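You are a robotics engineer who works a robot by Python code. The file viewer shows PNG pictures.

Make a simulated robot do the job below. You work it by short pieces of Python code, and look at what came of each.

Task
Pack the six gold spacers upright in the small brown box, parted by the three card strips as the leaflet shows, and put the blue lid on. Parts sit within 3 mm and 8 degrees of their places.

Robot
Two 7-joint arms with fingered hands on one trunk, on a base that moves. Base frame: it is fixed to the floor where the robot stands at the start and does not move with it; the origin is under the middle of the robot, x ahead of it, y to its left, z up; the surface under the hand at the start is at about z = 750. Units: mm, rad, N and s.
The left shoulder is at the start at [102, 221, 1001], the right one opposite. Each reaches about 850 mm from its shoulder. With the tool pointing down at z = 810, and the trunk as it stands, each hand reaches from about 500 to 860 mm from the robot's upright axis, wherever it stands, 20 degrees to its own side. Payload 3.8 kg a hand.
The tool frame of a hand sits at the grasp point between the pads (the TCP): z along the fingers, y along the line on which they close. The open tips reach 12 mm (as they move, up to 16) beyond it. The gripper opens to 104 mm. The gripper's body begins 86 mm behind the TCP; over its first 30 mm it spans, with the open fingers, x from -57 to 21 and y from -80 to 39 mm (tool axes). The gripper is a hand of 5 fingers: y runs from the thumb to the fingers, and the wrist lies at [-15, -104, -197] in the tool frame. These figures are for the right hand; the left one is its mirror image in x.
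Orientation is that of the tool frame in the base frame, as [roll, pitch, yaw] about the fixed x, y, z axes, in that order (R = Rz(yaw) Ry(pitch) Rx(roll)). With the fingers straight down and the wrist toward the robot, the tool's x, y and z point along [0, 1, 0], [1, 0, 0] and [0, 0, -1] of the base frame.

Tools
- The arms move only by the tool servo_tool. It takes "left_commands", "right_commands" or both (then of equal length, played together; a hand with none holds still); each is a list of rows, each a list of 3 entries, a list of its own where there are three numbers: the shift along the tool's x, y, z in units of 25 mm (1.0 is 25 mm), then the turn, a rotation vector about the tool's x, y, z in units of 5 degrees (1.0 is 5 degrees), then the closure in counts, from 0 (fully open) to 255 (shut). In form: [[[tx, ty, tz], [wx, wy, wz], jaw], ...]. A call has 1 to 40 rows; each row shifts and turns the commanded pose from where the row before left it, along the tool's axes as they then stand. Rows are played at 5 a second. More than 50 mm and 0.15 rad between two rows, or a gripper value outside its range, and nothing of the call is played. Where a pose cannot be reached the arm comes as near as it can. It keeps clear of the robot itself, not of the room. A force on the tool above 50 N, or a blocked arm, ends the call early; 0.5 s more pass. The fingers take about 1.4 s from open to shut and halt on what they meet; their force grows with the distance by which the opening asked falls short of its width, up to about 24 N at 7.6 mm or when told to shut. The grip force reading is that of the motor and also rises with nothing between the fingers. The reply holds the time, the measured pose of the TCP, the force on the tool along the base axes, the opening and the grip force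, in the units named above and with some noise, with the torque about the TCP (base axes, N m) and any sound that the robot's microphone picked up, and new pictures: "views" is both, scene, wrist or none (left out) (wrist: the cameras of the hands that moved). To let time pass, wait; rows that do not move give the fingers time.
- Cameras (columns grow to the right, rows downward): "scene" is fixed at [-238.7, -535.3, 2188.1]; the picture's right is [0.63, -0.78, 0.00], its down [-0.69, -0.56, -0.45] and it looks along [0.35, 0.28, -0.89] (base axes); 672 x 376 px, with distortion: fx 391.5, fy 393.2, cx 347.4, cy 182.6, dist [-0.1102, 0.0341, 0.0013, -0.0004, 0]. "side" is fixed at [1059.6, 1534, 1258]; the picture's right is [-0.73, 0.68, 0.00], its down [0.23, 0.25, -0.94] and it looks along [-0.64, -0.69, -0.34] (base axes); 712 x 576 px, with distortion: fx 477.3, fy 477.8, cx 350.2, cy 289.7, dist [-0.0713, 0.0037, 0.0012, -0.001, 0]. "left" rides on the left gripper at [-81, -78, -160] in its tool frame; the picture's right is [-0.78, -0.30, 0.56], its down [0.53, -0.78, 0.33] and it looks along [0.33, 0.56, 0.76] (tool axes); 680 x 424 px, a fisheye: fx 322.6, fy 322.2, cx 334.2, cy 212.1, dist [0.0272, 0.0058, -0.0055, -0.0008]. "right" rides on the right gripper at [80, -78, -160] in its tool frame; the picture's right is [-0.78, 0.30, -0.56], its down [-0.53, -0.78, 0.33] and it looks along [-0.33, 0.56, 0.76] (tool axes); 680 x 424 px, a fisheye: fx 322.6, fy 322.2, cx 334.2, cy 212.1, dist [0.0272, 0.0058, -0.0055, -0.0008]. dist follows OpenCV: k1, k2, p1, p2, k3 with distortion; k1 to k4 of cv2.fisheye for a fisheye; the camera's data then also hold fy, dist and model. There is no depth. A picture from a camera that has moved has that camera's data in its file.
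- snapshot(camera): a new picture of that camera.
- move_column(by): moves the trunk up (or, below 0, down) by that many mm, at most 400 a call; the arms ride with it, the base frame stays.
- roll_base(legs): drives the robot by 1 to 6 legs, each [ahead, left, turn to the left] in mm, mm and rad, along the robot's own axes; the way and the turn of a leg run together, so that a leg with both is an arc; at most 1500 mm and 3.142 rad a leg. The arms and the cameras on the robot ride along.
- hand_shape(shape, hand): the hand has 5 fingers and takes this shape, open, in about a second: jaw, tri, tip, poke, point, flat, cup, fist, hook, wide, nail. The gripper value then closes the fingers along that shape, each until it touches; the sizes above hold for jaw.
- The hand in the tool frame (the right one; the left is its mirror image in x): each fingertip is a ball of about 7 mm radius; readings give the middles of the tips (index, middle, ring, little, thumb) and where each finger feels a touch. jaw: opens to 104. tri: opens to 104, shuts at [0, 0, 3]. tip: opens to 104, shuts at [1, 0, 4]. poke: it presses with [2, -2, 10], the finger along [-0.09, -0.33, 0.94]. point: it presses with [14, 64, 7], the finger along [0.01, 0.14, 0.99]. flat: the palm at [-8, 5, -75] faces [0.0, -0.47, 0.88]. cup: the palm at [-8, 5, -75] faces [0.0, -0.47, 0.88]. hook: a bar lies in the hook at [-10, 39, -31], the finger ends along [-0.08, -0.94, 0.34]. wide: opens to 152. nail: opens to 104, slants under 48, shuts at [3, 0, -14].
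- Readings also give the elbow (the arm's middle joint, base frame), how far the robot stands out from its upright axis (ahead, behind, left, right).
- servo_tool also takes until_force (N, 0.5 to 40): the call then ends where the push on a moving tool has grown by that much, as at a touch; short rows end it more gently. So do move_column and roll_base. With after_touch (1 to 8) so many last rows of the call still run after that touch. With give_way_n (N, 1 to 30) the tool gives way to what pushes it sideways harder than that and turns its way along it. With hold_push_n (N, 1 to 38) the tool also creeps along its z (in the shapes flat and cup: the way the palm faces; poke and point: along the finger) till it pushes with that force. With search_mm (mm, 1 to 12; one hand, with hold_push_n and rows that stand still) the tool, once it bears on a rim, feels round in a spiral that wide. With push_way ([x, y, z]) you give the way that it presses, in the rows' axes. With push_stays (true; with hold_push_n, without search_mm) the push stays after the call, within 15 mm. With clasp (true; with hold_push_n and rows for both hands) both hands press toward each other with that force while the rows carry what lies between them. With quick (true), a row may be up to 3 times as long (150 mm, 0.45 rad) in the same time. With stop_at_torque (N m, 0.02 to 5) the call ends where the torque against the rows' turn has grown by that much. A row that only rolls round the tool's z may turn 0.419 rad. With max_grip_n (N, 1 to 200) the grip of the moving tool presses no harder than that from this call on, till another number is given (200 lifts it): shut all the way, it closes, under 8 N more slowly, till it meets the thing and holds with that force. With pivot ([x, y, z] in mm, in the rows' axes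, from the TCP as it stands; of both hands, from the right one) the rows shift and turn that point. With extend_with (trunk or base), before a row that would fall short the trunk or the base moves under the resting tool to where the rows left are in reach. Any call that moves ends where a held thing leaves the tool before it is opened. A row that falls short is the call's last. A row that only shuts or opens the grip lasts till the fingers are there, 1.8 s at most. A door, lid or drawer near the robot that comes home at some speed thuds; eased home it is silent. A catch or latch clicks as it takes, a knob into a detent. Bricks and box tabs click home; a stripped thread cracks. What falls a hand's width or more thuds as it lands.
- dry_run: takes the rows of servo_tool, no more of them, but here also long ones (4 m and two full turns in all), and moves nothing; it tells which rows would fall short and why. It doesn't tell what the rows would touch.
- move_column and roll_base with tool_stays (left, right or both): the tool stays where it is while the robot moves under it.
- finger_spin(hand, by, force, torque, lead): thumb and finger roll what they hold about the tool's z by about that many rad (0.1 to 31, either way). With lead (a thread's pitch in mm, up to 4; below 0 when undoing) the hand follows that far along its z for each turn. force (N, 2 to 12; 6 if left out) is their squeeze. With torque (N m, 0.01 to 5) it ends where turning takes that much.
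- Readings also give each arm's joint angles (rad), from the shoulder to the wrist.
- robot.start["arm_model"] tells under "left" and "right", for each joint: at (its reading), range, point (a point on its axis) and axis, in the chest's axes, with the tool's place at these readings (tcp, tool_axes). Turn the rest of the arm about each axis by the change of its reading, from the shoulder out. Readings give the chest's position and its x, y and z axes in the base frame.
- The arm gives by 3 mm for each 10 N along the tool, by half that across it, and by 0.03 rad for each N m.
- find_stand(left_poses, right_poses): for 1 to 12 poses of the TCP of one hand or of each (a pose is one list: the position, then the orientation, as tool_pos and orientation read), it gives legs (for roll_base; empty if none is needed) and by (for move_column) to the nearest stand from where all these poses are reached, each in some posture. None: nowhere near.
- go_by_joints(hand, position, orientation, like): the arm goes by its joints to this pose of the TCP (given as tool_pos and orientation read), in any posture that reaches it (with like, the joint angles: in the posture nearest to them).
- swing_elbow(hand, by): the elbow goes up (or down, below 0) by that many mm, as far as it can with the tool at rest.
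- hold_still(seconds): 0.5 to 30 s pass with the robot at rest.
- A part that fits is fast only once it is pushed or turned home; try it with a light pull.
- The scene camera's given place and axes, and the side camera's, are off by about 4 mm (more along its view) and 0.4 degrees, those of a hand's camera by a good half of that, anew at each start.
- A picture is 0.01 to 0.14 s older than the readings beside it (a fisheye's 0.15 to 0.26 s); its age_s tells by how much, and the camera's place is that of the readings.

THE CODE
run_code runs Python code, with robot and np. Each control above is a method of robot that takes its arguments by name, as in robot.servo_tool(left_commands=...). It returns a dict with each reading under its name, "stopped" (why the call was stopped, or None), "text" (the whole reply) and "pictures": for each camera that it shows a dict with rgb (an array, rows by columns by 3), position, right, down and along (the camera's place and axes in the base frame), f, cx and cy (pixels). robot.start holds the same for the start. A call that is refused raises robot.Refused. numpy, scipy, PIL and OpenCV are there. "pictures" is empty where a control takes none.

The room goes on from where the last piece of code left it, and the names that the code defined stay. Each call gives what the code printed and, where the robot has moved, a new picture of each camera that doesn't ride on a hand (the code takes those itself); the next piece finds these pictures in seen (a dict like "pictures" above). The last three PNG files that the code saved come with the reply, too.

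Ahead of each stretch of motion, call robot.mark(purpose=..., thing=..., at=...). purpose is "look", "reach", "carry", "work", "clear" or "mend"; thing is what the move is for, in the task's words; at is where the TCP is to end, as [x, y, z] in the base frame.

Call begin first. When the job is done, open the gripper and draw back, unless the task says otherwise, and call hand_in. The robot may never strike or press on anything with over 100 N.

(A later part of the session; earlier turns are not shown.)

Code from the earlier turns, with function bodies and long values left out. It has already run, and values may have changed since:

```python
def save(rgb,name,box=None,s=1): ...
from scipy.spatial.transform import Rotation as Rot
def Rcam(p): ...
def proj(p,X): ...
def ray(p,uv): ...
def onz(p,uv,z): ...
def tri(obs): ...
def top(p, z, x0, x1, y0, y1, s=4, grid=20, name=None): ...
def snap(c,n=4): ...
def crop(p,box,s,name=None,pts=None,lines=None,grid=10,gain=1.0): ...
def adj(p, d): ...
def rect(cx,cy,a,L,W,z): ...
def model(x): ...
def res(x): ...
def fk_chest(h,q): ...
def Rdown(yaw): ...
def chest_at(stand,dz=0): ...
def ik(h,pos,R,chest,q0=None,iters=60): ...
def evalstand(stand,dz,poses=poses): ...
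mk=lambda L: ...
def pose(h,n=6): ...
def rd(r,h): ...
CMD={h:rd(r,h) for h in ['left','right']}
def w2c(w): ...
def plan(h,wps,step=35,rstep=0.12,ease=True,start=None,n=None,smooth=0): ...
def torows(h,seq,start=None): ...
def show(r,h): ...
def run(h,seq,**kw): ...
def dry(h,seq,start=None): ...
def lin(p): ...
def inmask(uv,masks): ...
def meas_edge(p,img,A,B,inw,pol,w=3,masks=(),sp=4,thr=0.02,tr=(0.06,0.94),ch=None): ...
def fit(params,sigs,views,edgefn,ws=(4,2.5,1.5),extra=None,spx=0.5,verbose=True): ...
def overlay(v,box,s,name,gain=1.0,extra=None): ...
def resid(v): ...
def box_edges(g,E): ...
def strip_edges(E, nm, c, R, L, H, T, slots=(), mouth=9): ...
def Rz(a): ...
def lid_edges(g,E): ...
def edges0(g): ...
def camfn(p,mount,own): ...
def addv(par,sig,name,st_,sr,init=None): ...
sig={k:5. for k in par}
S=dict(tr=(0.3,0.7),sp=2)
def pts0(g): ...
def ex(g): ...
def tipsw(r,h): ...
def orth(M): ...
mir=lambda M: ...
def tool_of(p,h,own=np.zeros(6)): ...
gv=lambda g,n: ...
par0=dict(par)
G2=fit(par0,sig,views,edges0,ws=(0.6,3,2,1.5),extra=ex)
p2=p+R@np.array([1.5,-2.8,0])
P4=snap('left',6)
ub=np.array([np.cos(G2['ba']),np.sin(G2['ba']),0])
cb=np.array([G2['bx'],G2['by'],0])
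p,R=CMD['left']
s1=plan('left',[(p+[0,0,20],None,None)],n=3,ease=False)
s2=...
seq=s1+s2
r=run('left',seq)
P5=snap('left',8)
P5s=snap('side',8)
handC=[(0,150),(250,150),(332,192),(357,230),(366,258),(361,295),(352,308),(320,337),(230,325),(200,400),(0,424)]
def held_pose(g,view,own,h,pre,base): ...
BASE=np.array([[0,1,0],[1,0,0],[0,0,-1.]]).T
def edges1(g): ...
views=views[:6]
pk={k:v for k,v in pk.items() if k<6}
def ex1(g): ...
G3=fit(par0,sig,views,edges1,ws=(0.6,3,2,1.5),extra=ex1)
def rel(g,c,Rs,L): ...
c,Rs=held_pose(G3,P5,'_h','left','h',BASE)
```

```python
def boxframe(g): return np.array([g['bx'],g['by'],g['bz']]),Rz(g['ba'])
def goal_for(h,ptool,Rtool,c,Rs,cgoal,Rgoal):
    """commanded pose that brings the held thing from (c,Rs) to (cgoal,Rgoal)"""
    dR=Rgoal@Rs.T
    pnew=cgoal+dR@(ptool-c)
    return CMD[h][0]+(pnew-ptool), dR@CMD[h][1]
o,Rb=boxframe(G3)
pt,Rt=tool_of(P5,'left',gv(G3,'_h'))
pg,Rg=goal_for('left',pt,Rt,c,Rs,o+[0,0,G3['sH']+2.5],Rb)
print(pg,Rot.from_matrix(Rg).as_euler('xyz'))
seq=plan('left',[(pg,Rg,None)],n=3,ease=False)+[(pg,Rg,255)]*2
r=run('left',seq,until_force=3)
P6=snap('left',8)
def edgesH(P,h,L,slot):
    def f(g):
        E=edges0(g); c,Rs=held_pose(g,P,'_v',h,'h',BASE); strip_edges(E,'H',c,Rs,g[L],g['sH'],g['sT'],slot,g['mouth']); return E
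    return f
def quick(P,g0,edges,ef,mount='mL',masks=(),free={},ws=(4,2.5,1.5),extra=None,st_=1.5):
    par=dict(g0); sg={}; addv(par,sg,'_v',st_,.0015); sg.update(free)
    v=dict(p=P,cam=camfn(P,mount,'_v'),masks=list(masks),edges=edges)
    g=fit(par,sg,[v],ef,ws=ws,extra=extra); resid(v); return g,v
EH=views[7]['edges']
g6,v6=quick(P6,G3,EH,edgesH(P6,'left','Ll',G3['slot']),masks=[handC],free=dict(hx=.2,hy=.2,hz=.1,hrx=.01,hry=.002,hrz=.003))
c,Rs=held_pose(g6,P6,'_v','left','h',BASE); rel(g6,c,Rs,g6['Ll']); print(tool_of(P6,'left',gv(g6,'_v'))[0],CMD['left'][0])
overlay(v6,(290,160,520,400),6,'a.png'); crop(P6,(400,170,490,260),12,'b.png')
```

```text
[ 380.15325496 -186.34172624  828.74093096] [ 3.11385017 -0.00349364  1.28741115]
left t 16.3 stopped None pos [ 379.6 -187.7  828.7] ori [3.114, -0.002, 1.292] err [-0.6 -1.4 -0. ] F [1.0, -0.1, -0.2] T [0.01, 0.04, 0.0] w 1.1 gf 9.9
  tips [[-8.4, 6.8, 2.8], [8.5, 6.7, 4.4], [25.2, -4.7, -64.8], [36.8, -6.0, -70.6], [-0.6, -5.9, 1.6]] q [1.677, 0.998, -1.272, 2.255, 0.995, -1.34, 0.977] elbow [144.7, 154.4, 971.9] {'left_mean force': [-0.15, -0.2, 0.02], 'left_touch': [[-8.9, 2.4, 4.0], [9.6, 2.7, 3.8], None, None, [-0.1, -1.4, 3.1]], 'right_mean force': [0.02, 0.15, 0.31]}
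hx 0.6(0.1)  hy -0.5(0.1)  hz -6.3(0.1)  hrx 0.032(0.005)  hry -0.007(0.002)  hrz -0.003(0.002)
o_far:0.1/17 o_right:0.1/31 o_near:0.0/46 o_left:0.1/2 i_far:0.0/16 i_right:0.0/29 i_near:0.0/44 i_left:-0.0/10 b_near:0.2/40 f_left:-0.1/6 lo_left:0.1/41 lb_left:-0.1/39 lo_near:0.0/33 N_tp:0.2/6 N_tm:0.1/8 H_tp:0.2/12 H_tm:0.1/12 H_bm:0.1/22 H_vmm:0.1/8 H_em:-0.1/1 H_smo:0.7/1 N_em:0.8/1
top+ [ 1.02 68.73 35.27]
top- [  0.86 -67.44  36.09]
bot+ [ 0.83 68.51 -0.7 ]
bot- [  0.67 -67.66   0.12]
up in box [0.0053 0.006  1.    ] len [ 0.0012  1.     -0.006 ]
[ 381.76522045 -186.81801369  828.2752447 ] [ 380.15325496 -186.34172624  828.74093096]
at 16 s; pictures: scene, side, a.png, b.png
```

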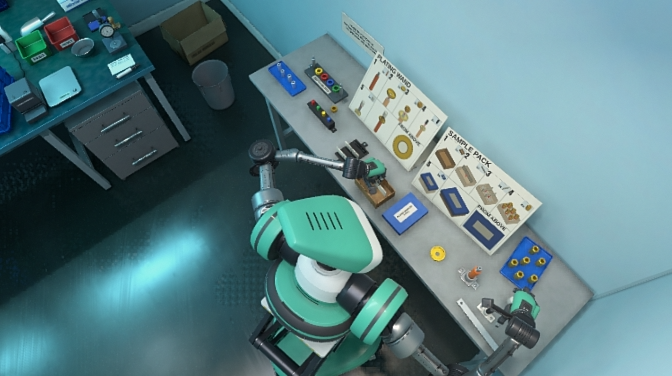

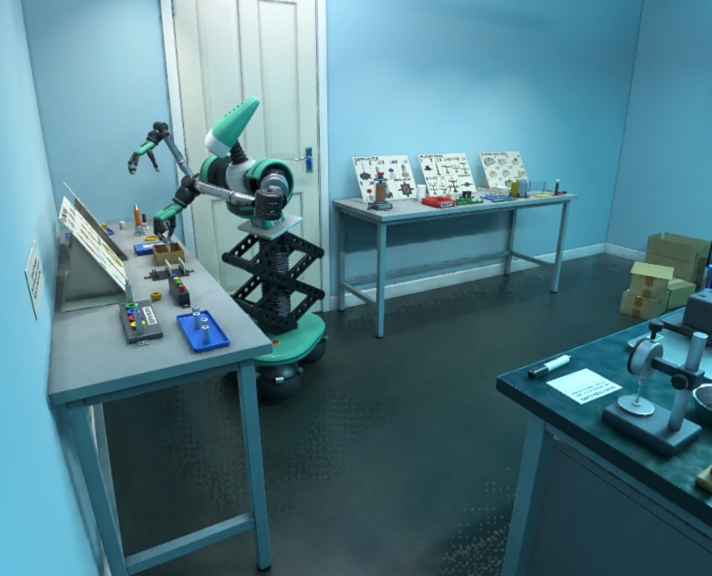

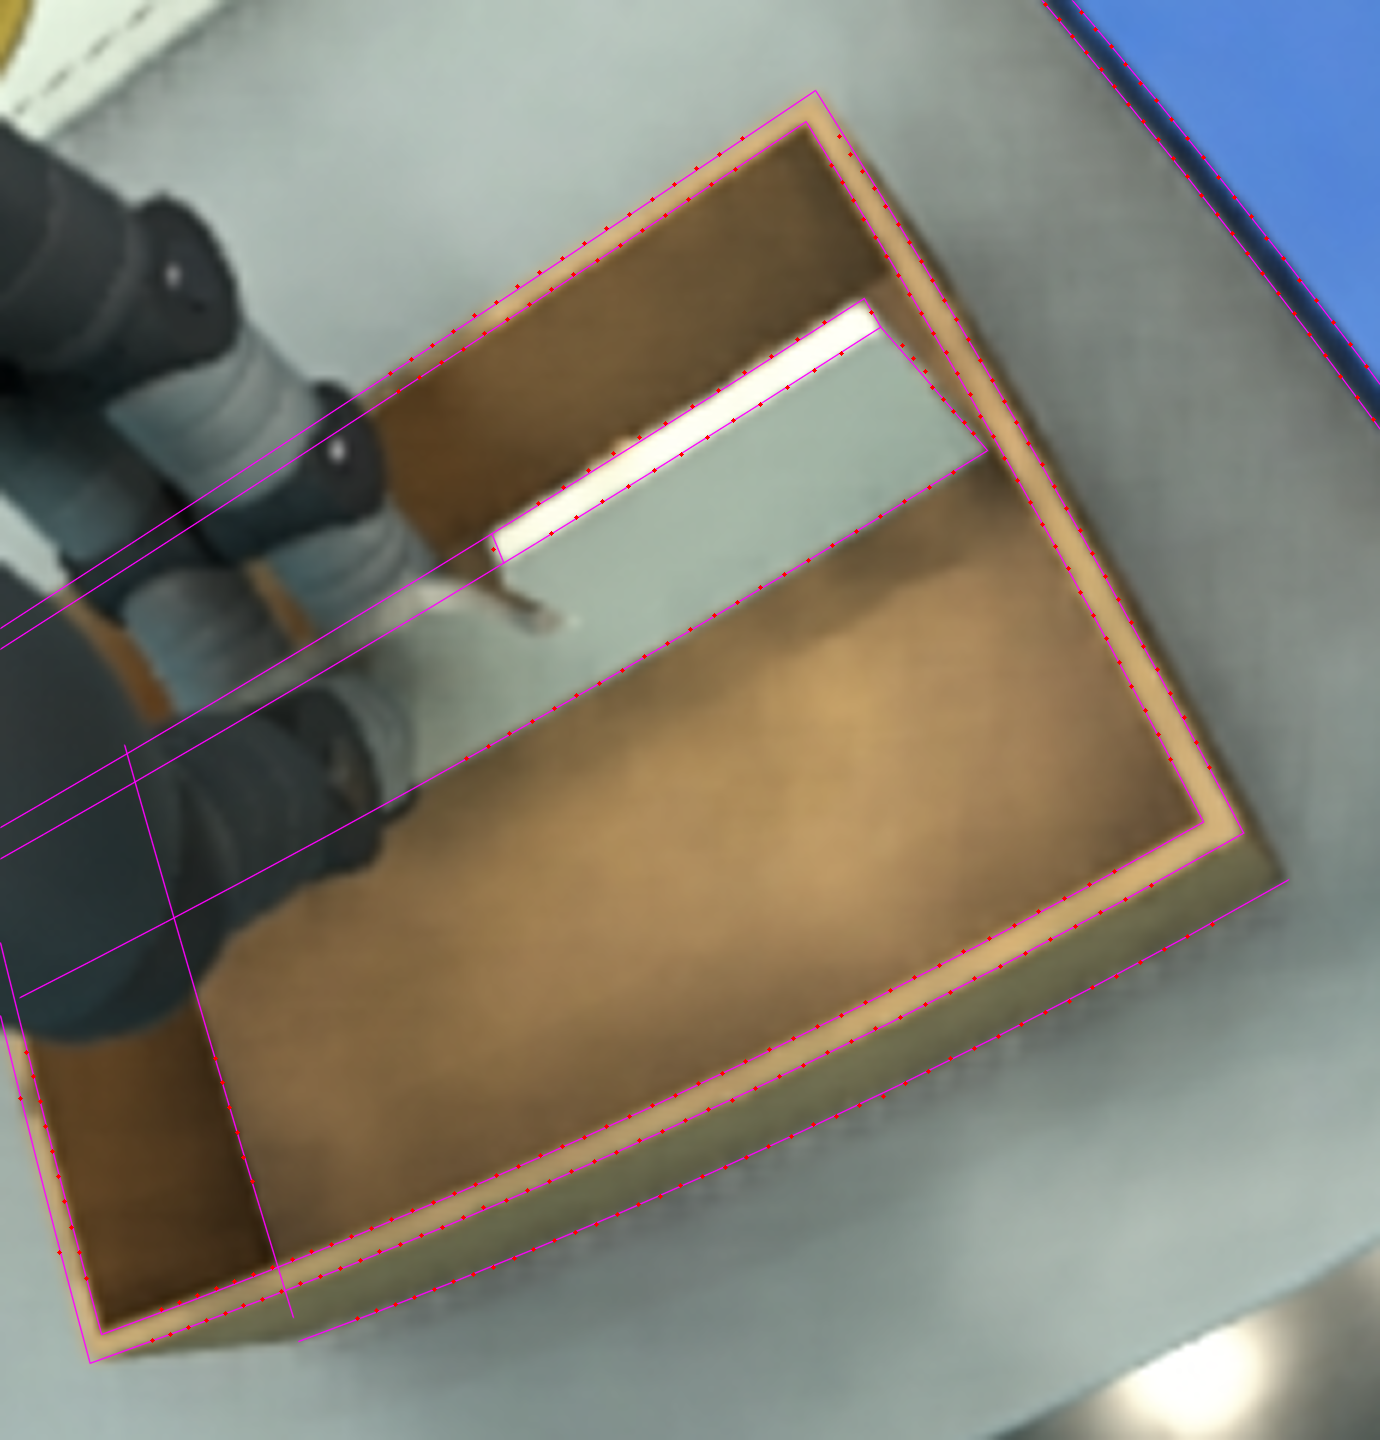

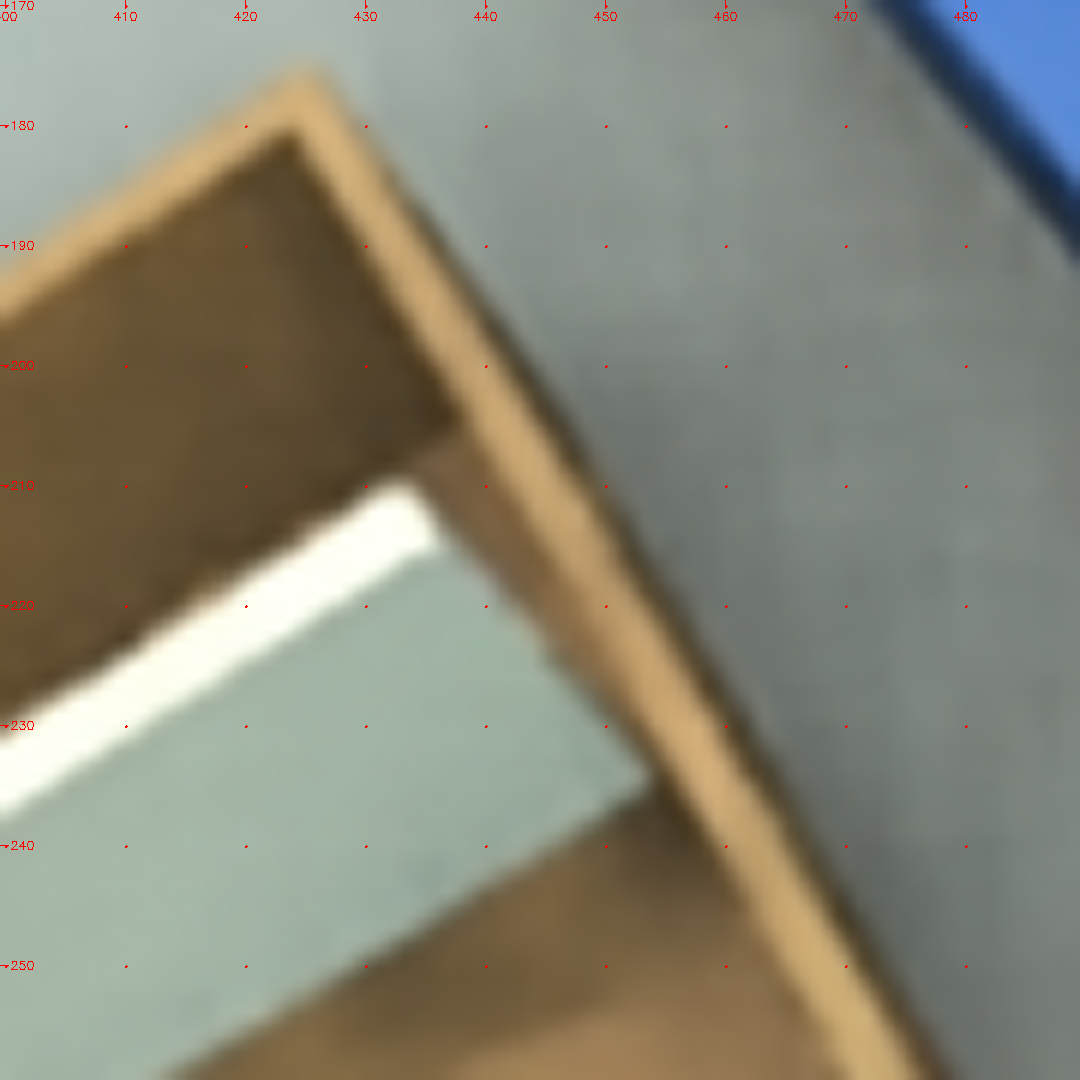

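```python
p,R=CMD['left']
p1=p+Rb@np.array([-0.7,-0.4,0])
seq=[(p1+[0,0,-1.5],R,255),(p1+[0,0,-4],R,255)]+[(p1+[0,0,-z],R,255) for z in [8,13,18,23,28,32,35,37]]
seq+= [seq[-1]]*2
r=run('left',seq,until_force=3)
P7=snap('left',8)
EH2=[e for e in EH if (e[0] if isinstance(e,tuple) else e) not in ['H_vmm','H_bm','o_left']]+[('H_bm',dict(tr=(0.2,0.5),pol=1,ch=(-.3,.3,.7)))]
g7,v7=quick(P7,g6,EH2,edgesH(P7,'left','Ll',G3['slot']),masks=[handC],free=dict(hx=.2,hy=.2,hz=.1,hrx=.01,hry=.002,hrz=.003))
c,Rs=held_pose(g7,P7,'_v','left','h',BASE); rel(g7,c,Rs,g7['Ll']); print(tool_of(P7,'left',gv(g7,'_v'))[0],CMD['left'][0])
overlay(v7,(250,140,540,424),5,'a.png')
```

```text
left t 18.9 stopped None pos [ 379.1 -185.7  793.6] ori [3.114, -0.002, 1.292] err [-0.3  0.8  1.9] F [0.6, -1.1, -0.2] T [-0.02, -0.02, -0.01] w 0.8 gf 10.2
  tips [[-7.9, 7.2, 4.6], [8.3, 6.3, 3.5], [25.2, -4.4, -65.7], [38.1, -4.7, -69.7], [-0.6, -5.9, 1.6]] q [1.6, 1.014, -1.314, 2.262, 0.895, -1.283, 0.998] elbow [137.2, 160.6, 957.2] {'left_mean force': [0.0, 0.29, -0.09], 'left_touch': [[-8.5, 2.3, 2.9], [8.3, 2.0, 3.6], None, None, [0.1, -1.7, 2.9]], 'right_mean force': [0.04, 0.3, -0.17]}
hx 0.6(0.1)  hy -0.2(0.1)  hz -6.4(0.1)  hrx 0.044(0.006)  hry -0.008(0.002)  hrz -0.009(0.003)
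o_far:0.0/16 o_right:-0.0/35 o_near:0.0/52 i_far:0.1/14 i_right:0.2/33 i_near:0.1/50 i_left:-0.0/10 b_near:0.1/44 f_left:-0.0/5 lo_left:-2.0/15 lb_left:-2.0/13 lo_near:-0.1/37 H_tp:0.2/12 H_tm:-0.3/12 H_em:-0.1/1 H_smo:-0.1/1 H_bm:0.4/12
top+ [-1.08 68.39 -1.07]
top- [ -0.39 -67.78  -0.09]
bot+ [ -1.69  68.12 -37.04]
bot- [ -1.   -68.04 -36.06]
up in box [0.0169 0.0073 0.9998] len [-0.0051  1.     -0.0072]
[ 379.69999724 -186.59581868  791.95575164] [ 379.37062825 -186.5353636   791.74093096]
at 19 s; pictures: scene, side, a.png
```

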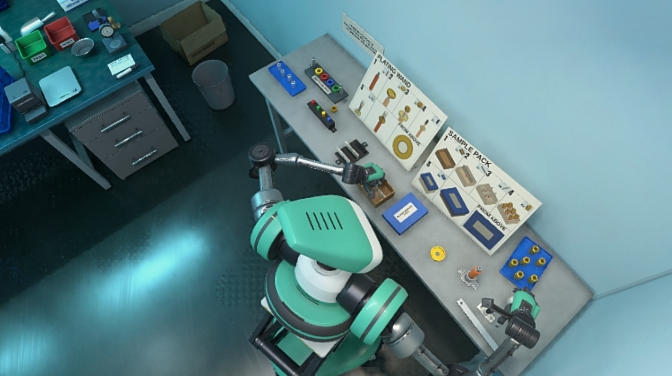

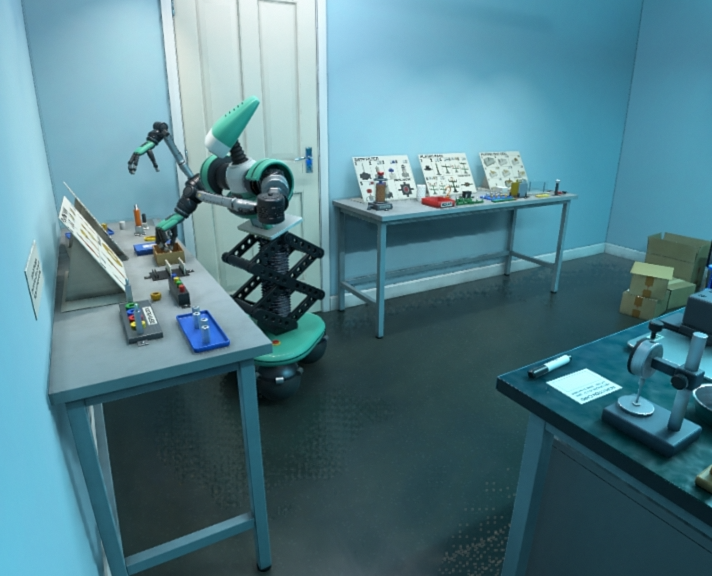

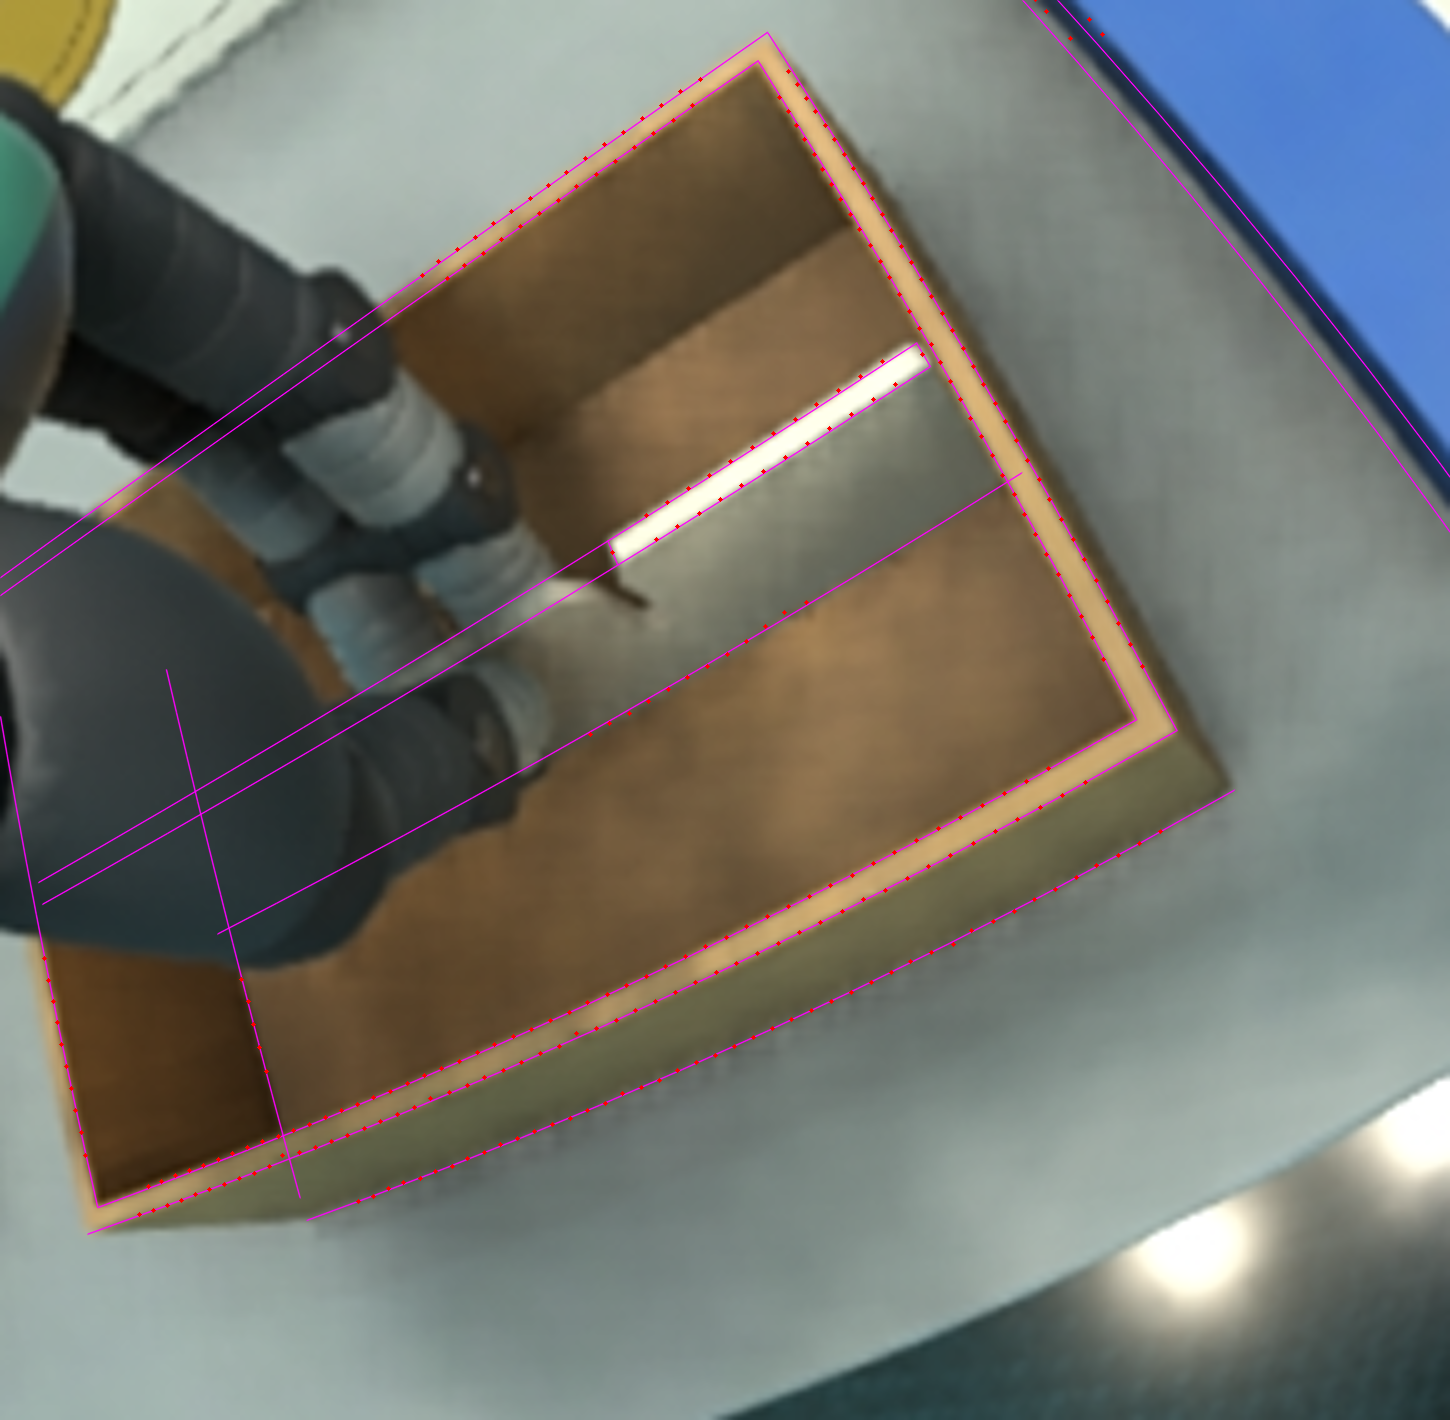

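```python
FB=dict(bx=2,by=2,ba=.02)
g7,v7=quick(P7,g6,EH2,edgesH(P7,'left','Ll',G3['slot']),masks=[handC],free=dict(hx=.2,hy=.2,hz=.1,hrx=.01,hry=.002,hrz=.003,**FB),ws=(5,4,2.5,1.5))
c,Rs=held_pose(g7,P7,'_v','left','h',BASE); rel(g7,c,Rs,g7['Ll']); print(tool_of(P7,'left',gv(g7,'_v'))[0],CMD['left'][0],gv(g7,'_v'))
overlay(v7,(250,60,680,424),3.5,'a.png')
Ps=snap('side',10); crop(Ps,(135,215,205,285),14,'b.png')
```

```text
hx 0.6(0.1)  hy -0.2(0.1)  hz -6.4(0.1)  hrx 0.044(0.006)  hry -0.008(0.002)  hrz -0.009(0.003)  bx 380.5(0.2)  by -184.8(0.2)  ba -0.276(0.002)
o_far:0.1/16 o_right:0.1/35 o_near:0.0/52 i_far:0.1/14 i_right:0.1/33 i_near:0.1/50 i_left:-0.0/10 b_near:0.1/44 f_left:-0.0/5 lo_left:0.0/46 lb_left:-0.1/43 lo_near:0.0/37 H_tp:0.2/12 H_tm:-0.3/12 H_em:-0.1/1 H_smo:-0.1/1 H_bm:0.4/12
top+ [-1.07 68.35 -1.04]
top- [-4.000e-01 -6.782e+01 -4.000e-02]
bot+ [ -1.68  68.08 -37.01]
bot- [ -1.01 -68.09 -36.01]
up in box [0.0168 0.0074 0.9998] len [-0.0049  1.     -0.0074]
[ 379.9686076  -185.02235431  791.99705013] [ 379.37062825 -186.5353636   791.74093096] [ 6.91497264e-01  9.02818945e-01  1.35713373e+00  4.70850938e-04
 -5.70880840e-04 -6.13505947e-05]
at 19 s; pictures: a.png, b.png
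```

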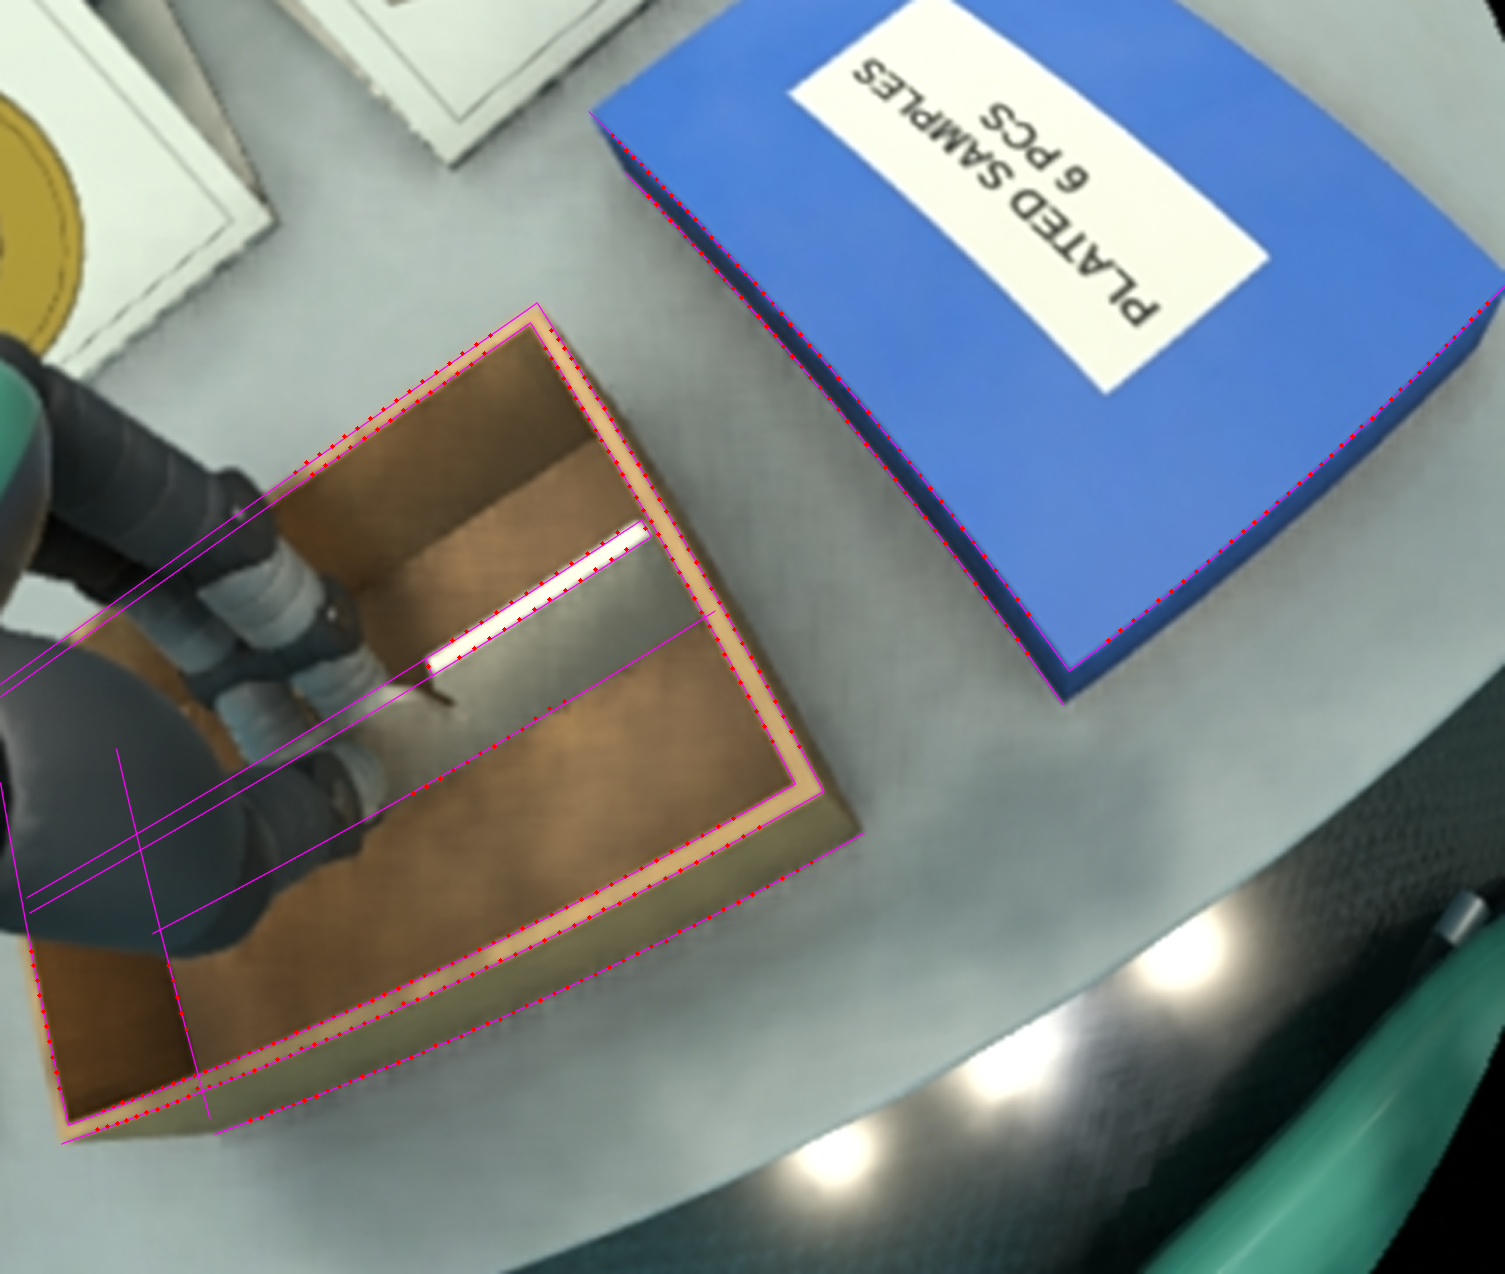

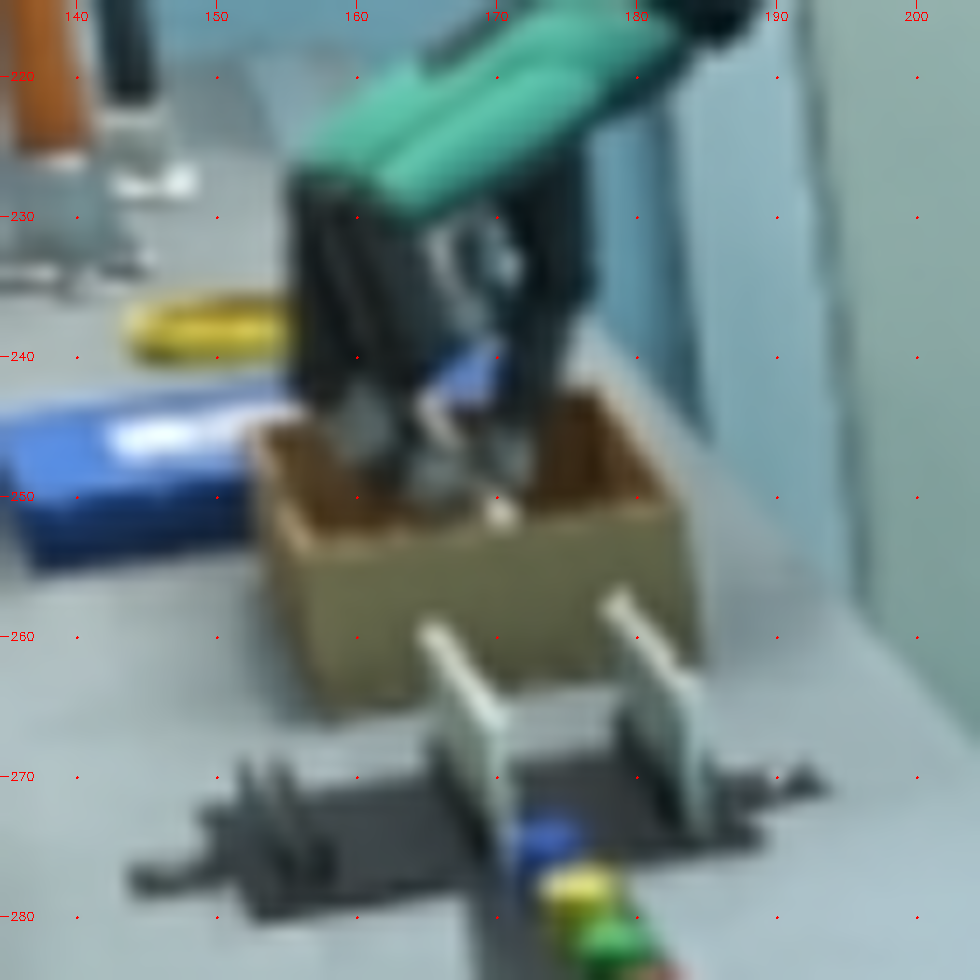

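```python
p,R=CMD['left']; o,Rb=boxframe(g7)
R1=Rot.from_rotvec(-0.008*Rb[:,1]).as_matrix()@R
p1=p+Rb@np.array([0.9,0,0])
seq=[(p1+[0,0,-z],R1,255) for z in [1,2,3,3.7,4.4,5.1,5.8,6.5,7.2,7.9]]
pre=CMD['left']
r=run('left',seq,until_force=1.8)
P8=snap('left',8)
g8,v8=quick(P8,g7,EH2,edgesH(P8,'left','Ll',G3['slot']),masks=[handC],free=dict(hx=.2,hy=.3,hz=.1,hrx=.02,hry=.004,hrz=.003,**FB),ws=(5,4,2.5,1.5))
c,Rs=held_pose(g8,P8,'_v','left','h',BASE); rel(g8,c,Rs,g8['Ll']); print(tool_of(P8,'left',gv(g8,'_v'))[0],CMD['left'][0],gv(g8,'_v'))
overlay(v8,(320,180,480,330),8,'a.png'); crop(P8,(320,180,480,330),8,'b.png',gain=1.2)
```

```text
left t 21.2 stopped stopped in row 9 (left hand): the force on the tool changed by as much as was asked; the commanded pose now lies on the row's line, as far along as the tool got pos [ 378.9 -186.8  789.2] ori [3.114, -0.002, 1.292] err [-1.3 -0.   5.4] F [-0.9, 0.5, 1.4] T [0.03, 0.0, 0.04] w 0.7 gf 9.9
  tips [[-7.9, 7.2, 4.6], [8.3, 6.3, 3.5], [25.2, -4.4, -65.7], [38.1, -4.7, -69.7], [-0.6, -5.9, 1.6]] q [1.592, 1.011, -1.319, 2.257, 0.881, -1.276, 1.0] elbow [136.4, 156.3, 954.5] {'left_touch': [[-7.9, 2.2, 1.8], [7.8, 1.8, 2.9], None, None, [0.5, -0.9, 3.1]]}
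t: 21.2
left_tool_pos: [378.9, -186.8, 789.2]
left_orientation: [3.114, -0.002, 1.292]
left_ft_force: [-0.9, 0.5, 1.4]
left_ft_torque: [0.03, 0.0, 0.04]
left_gripper_width: 0.7
left_grip_force: 9.9
left_shape: tri
left_fingertips: [[-7.9, 7.2, 4.6], [8.3, 6.3, 3.5], [25.2, -4.4, -65.7], [38.1, -4.7, -69.7], [-0.6, -5.9, 1.6]]
left_touch: [[-7.9, 2.2, 1.8], [7.8, 1.8, 2.9], -, -, [0.5, -0.9, 3.1]]
left_joint angles: [1.592, 1.011, -1.319, 2.257, 0.881, -1.276, 1.0]
left_elbow: [136.4, 156.3, 954.5]
right_tool_pos: [203.7, -796.2, 1020.5]
right_orientation: [-3.141, 0.0, 1.57]
right_ft_force: [0.9, 0.3, -0.7]
right_ft_torque: [0.01, 0.02, -0.01]
right_gripper_width: 103.6
right_grip_force: 0.1
right_shape: jaw
right_fingertips: [[5.3, 57.9, 2.8], [-11.2, 59.3, 4.4], [-28.5, 58.5, 0.0], [-43.4, 56.8, -18.8], [0.8, -58.9, 2.6]]
right_joint angles: [-0.003, 1.204, 1.398, 1.998, 1.539, -2.007, 0.072]
right_elbow: [-59.6, -802.2, 929.2]
left joints allow a turn about the tool's z of: [3.84, -2.443]
trunk travel left (down, up): [-101.0, 355.0]
robot x, y, heading: [-137.6, -296.2, -0.004]
stands out: [566.0, 362.0, 519.0, 560.0]
chest position: [-73.6, -297.1, 1015.2]
chest axes: [[0.9467, -0.0022, -0.3221], [0.0023, 1.0, 0.0001], [0.3221, -0.0008, 0.9467]]
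stopped in row 9 (left hand): the force on the tool changed by as much as was asked; the commanded pose now lies on the row's line, as far along as the tool got
hx 0.6(0.2)  hy 0.1(0.2)  hz -6.4(0.1)  hrx 0.061(0.007)  hry -0.011(0.004)  hrz -0.012(0.003)  bx 380.6(0.2)  by -184.4(0.2)  ba -0.277(0.002)
o_far:0.1/15 o_right:0.0/36 o_near:0.0/53 i_far:0.0/14 i_right:0.1/34 i_near:0.0/51 i_left:-0.0/11 b_near:0.1/45 f_left:-0.1/5 lo_left:0.0/47 lb_left:-0.0/44 lo_near:0.0/35 H_tp:0.1/12 H_tm:-0.1/12 H_em:-1.9/1 H_smo:-0.1/1 H_bm:0.0/11
top+ [ 0.15 67.56 -5.7 ]
top- [  1.23 -68.61  -4.36]
bot+ [ -1.    67.19 -41.66]
bot- [  0.08 -68.97 -40.31]
up in box [0.0321 0.0101 0.9994] len [-0.0079  0.9999 -0.0099]
[ 381.06365918 -185.7022824   787.48139903] [ 380.23648853 -186.78089563  783.84093096] [ 4.69966162e-02 -1.04843888e-01 -1.87964667e-01  4.43986426e-04
 -1.32121220e-04 -1.87262775e-04]
at 21 s; pictures: scene, side, a.png, b.png
```

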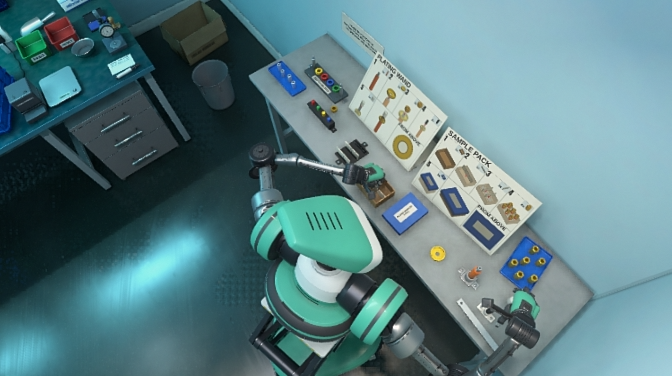

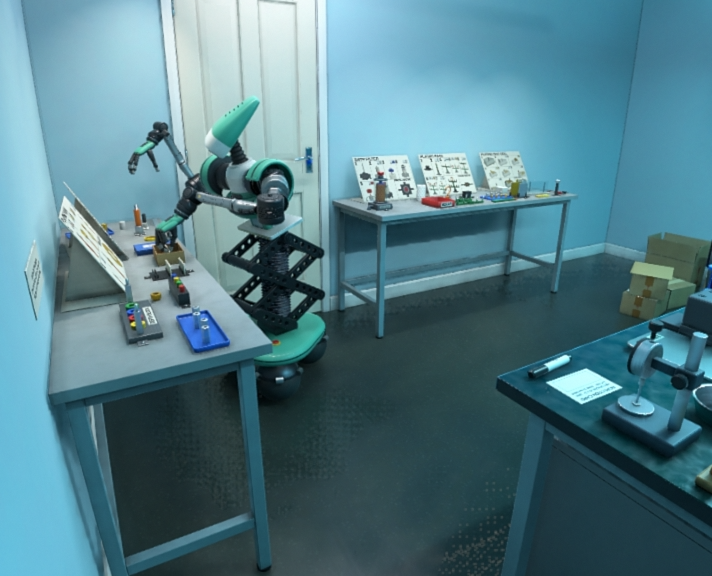

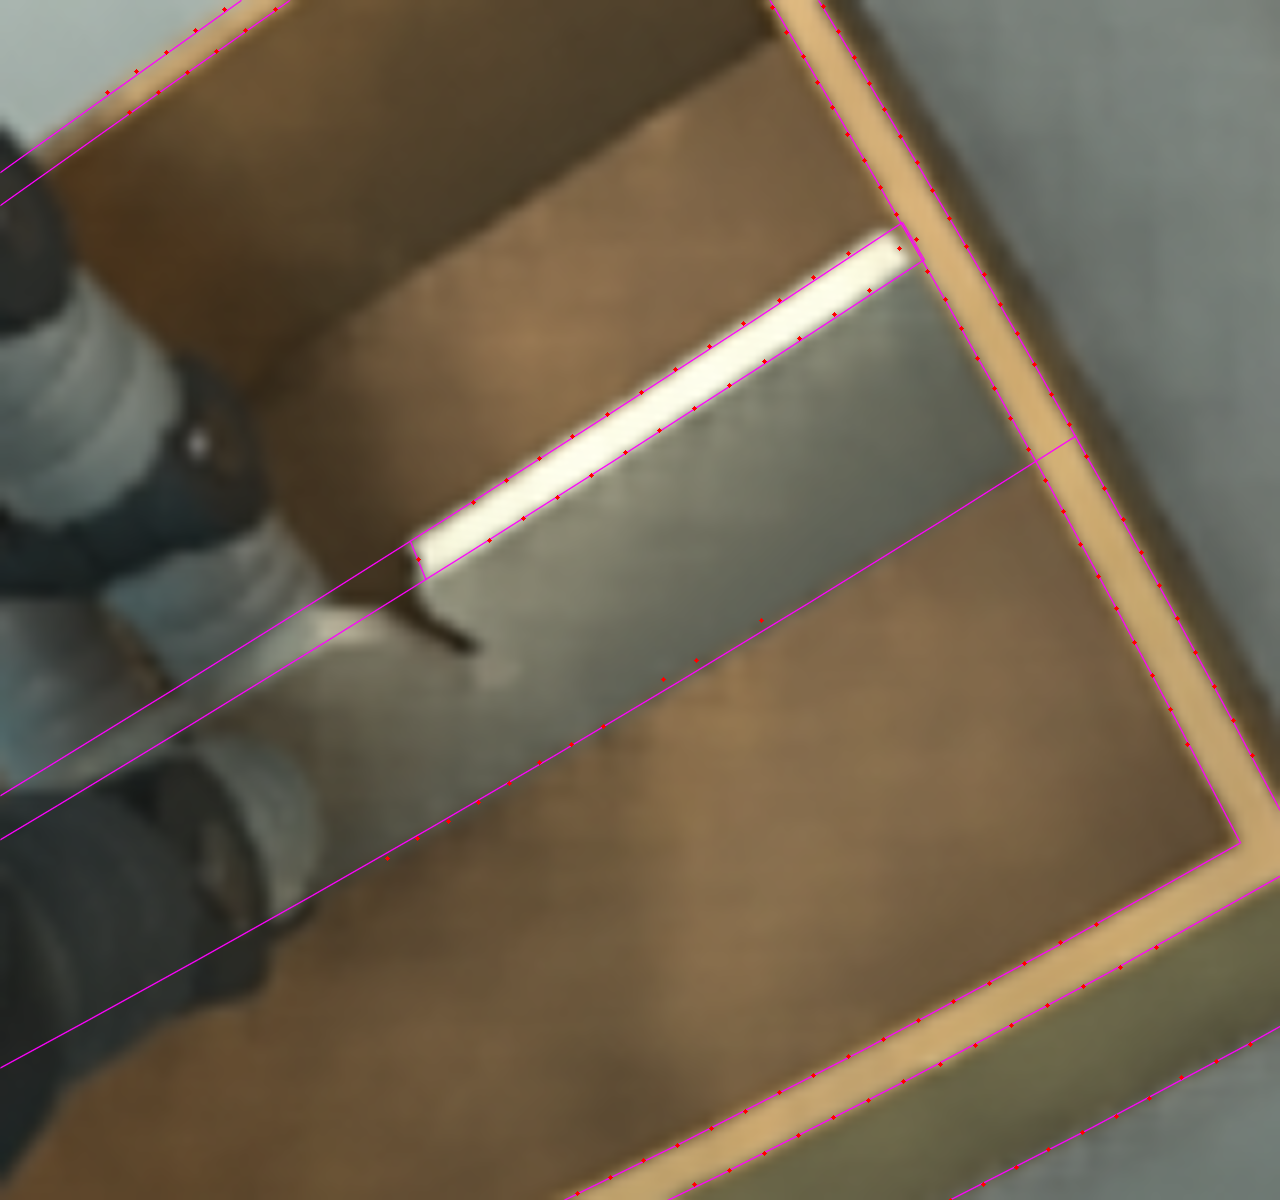

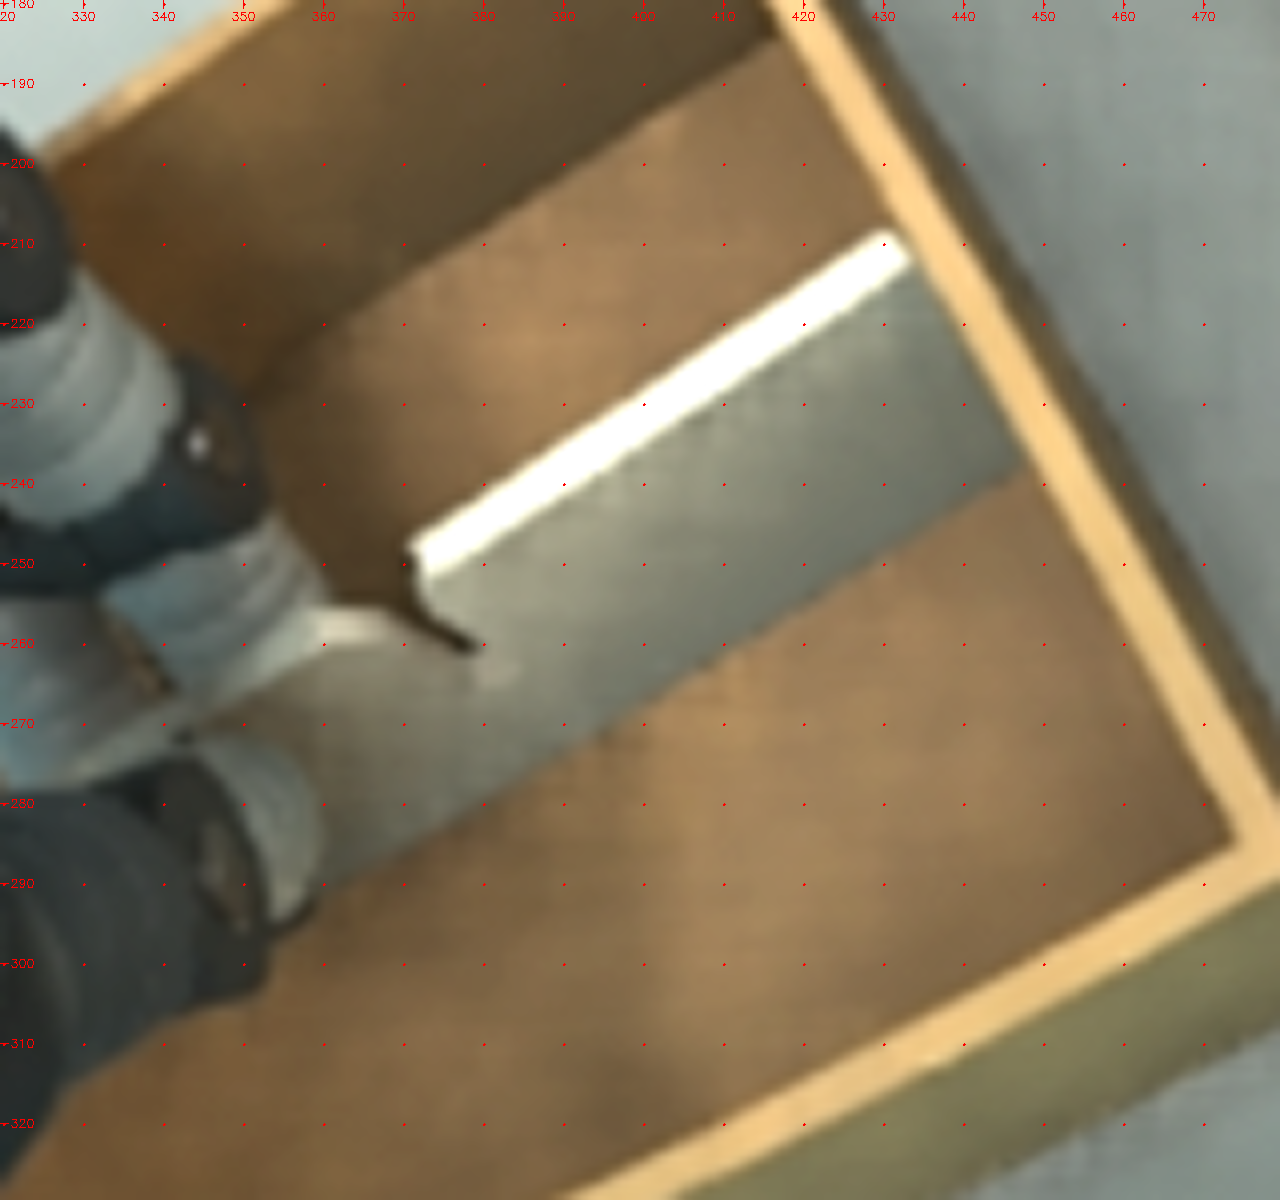

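```python
CMD['left']=(np.array([380.24,-186.78,787.3]),R1)
robot.mark(purpose='clear',thing='long card strip',at=[380,-186,835])
p,R=CMD['left']; p1=p-0.6*Rb[:,0]
seq=[(p1,R,255),(p1,R,255),(p1,R,w2c(4)),(p1,R,w2c(8)),(p1,R,w2c(14))]
r=run('left',seq)
P9=snap('left',8)
crop(P9,(280,150,500,370),6,'b.png',gain=1.2)
```

```text
left t 23.3 stopped None pos [ 379.6 -187.5  786.4] ori [3.114, -0.002, 1.292] err [-0.1 -0.9 -0.9] F [-0.1, -1.0, 0.1] T [0.01, 0.01, -0.03] w 14.7 gf 0.0
  tips [[-9.1, 13.6, 4.1], [9.1, 14.0, 4.5], [25.4, -6.9, -56.7], [36.7, -7.8, -62.8], [0.2, -14.6, 3.2]] q [1.59, 1.012, -1.319, 2.262, 0.88, -1.276, 1.004] elbow [136.6, 153.2, 956.3] {'left_mean force': [-0.06, 0.21, 0.33], 'right_mean force': [-0.07, 0.05, 0.04]}
at 23 s; pictures: scene, side, b.png
```

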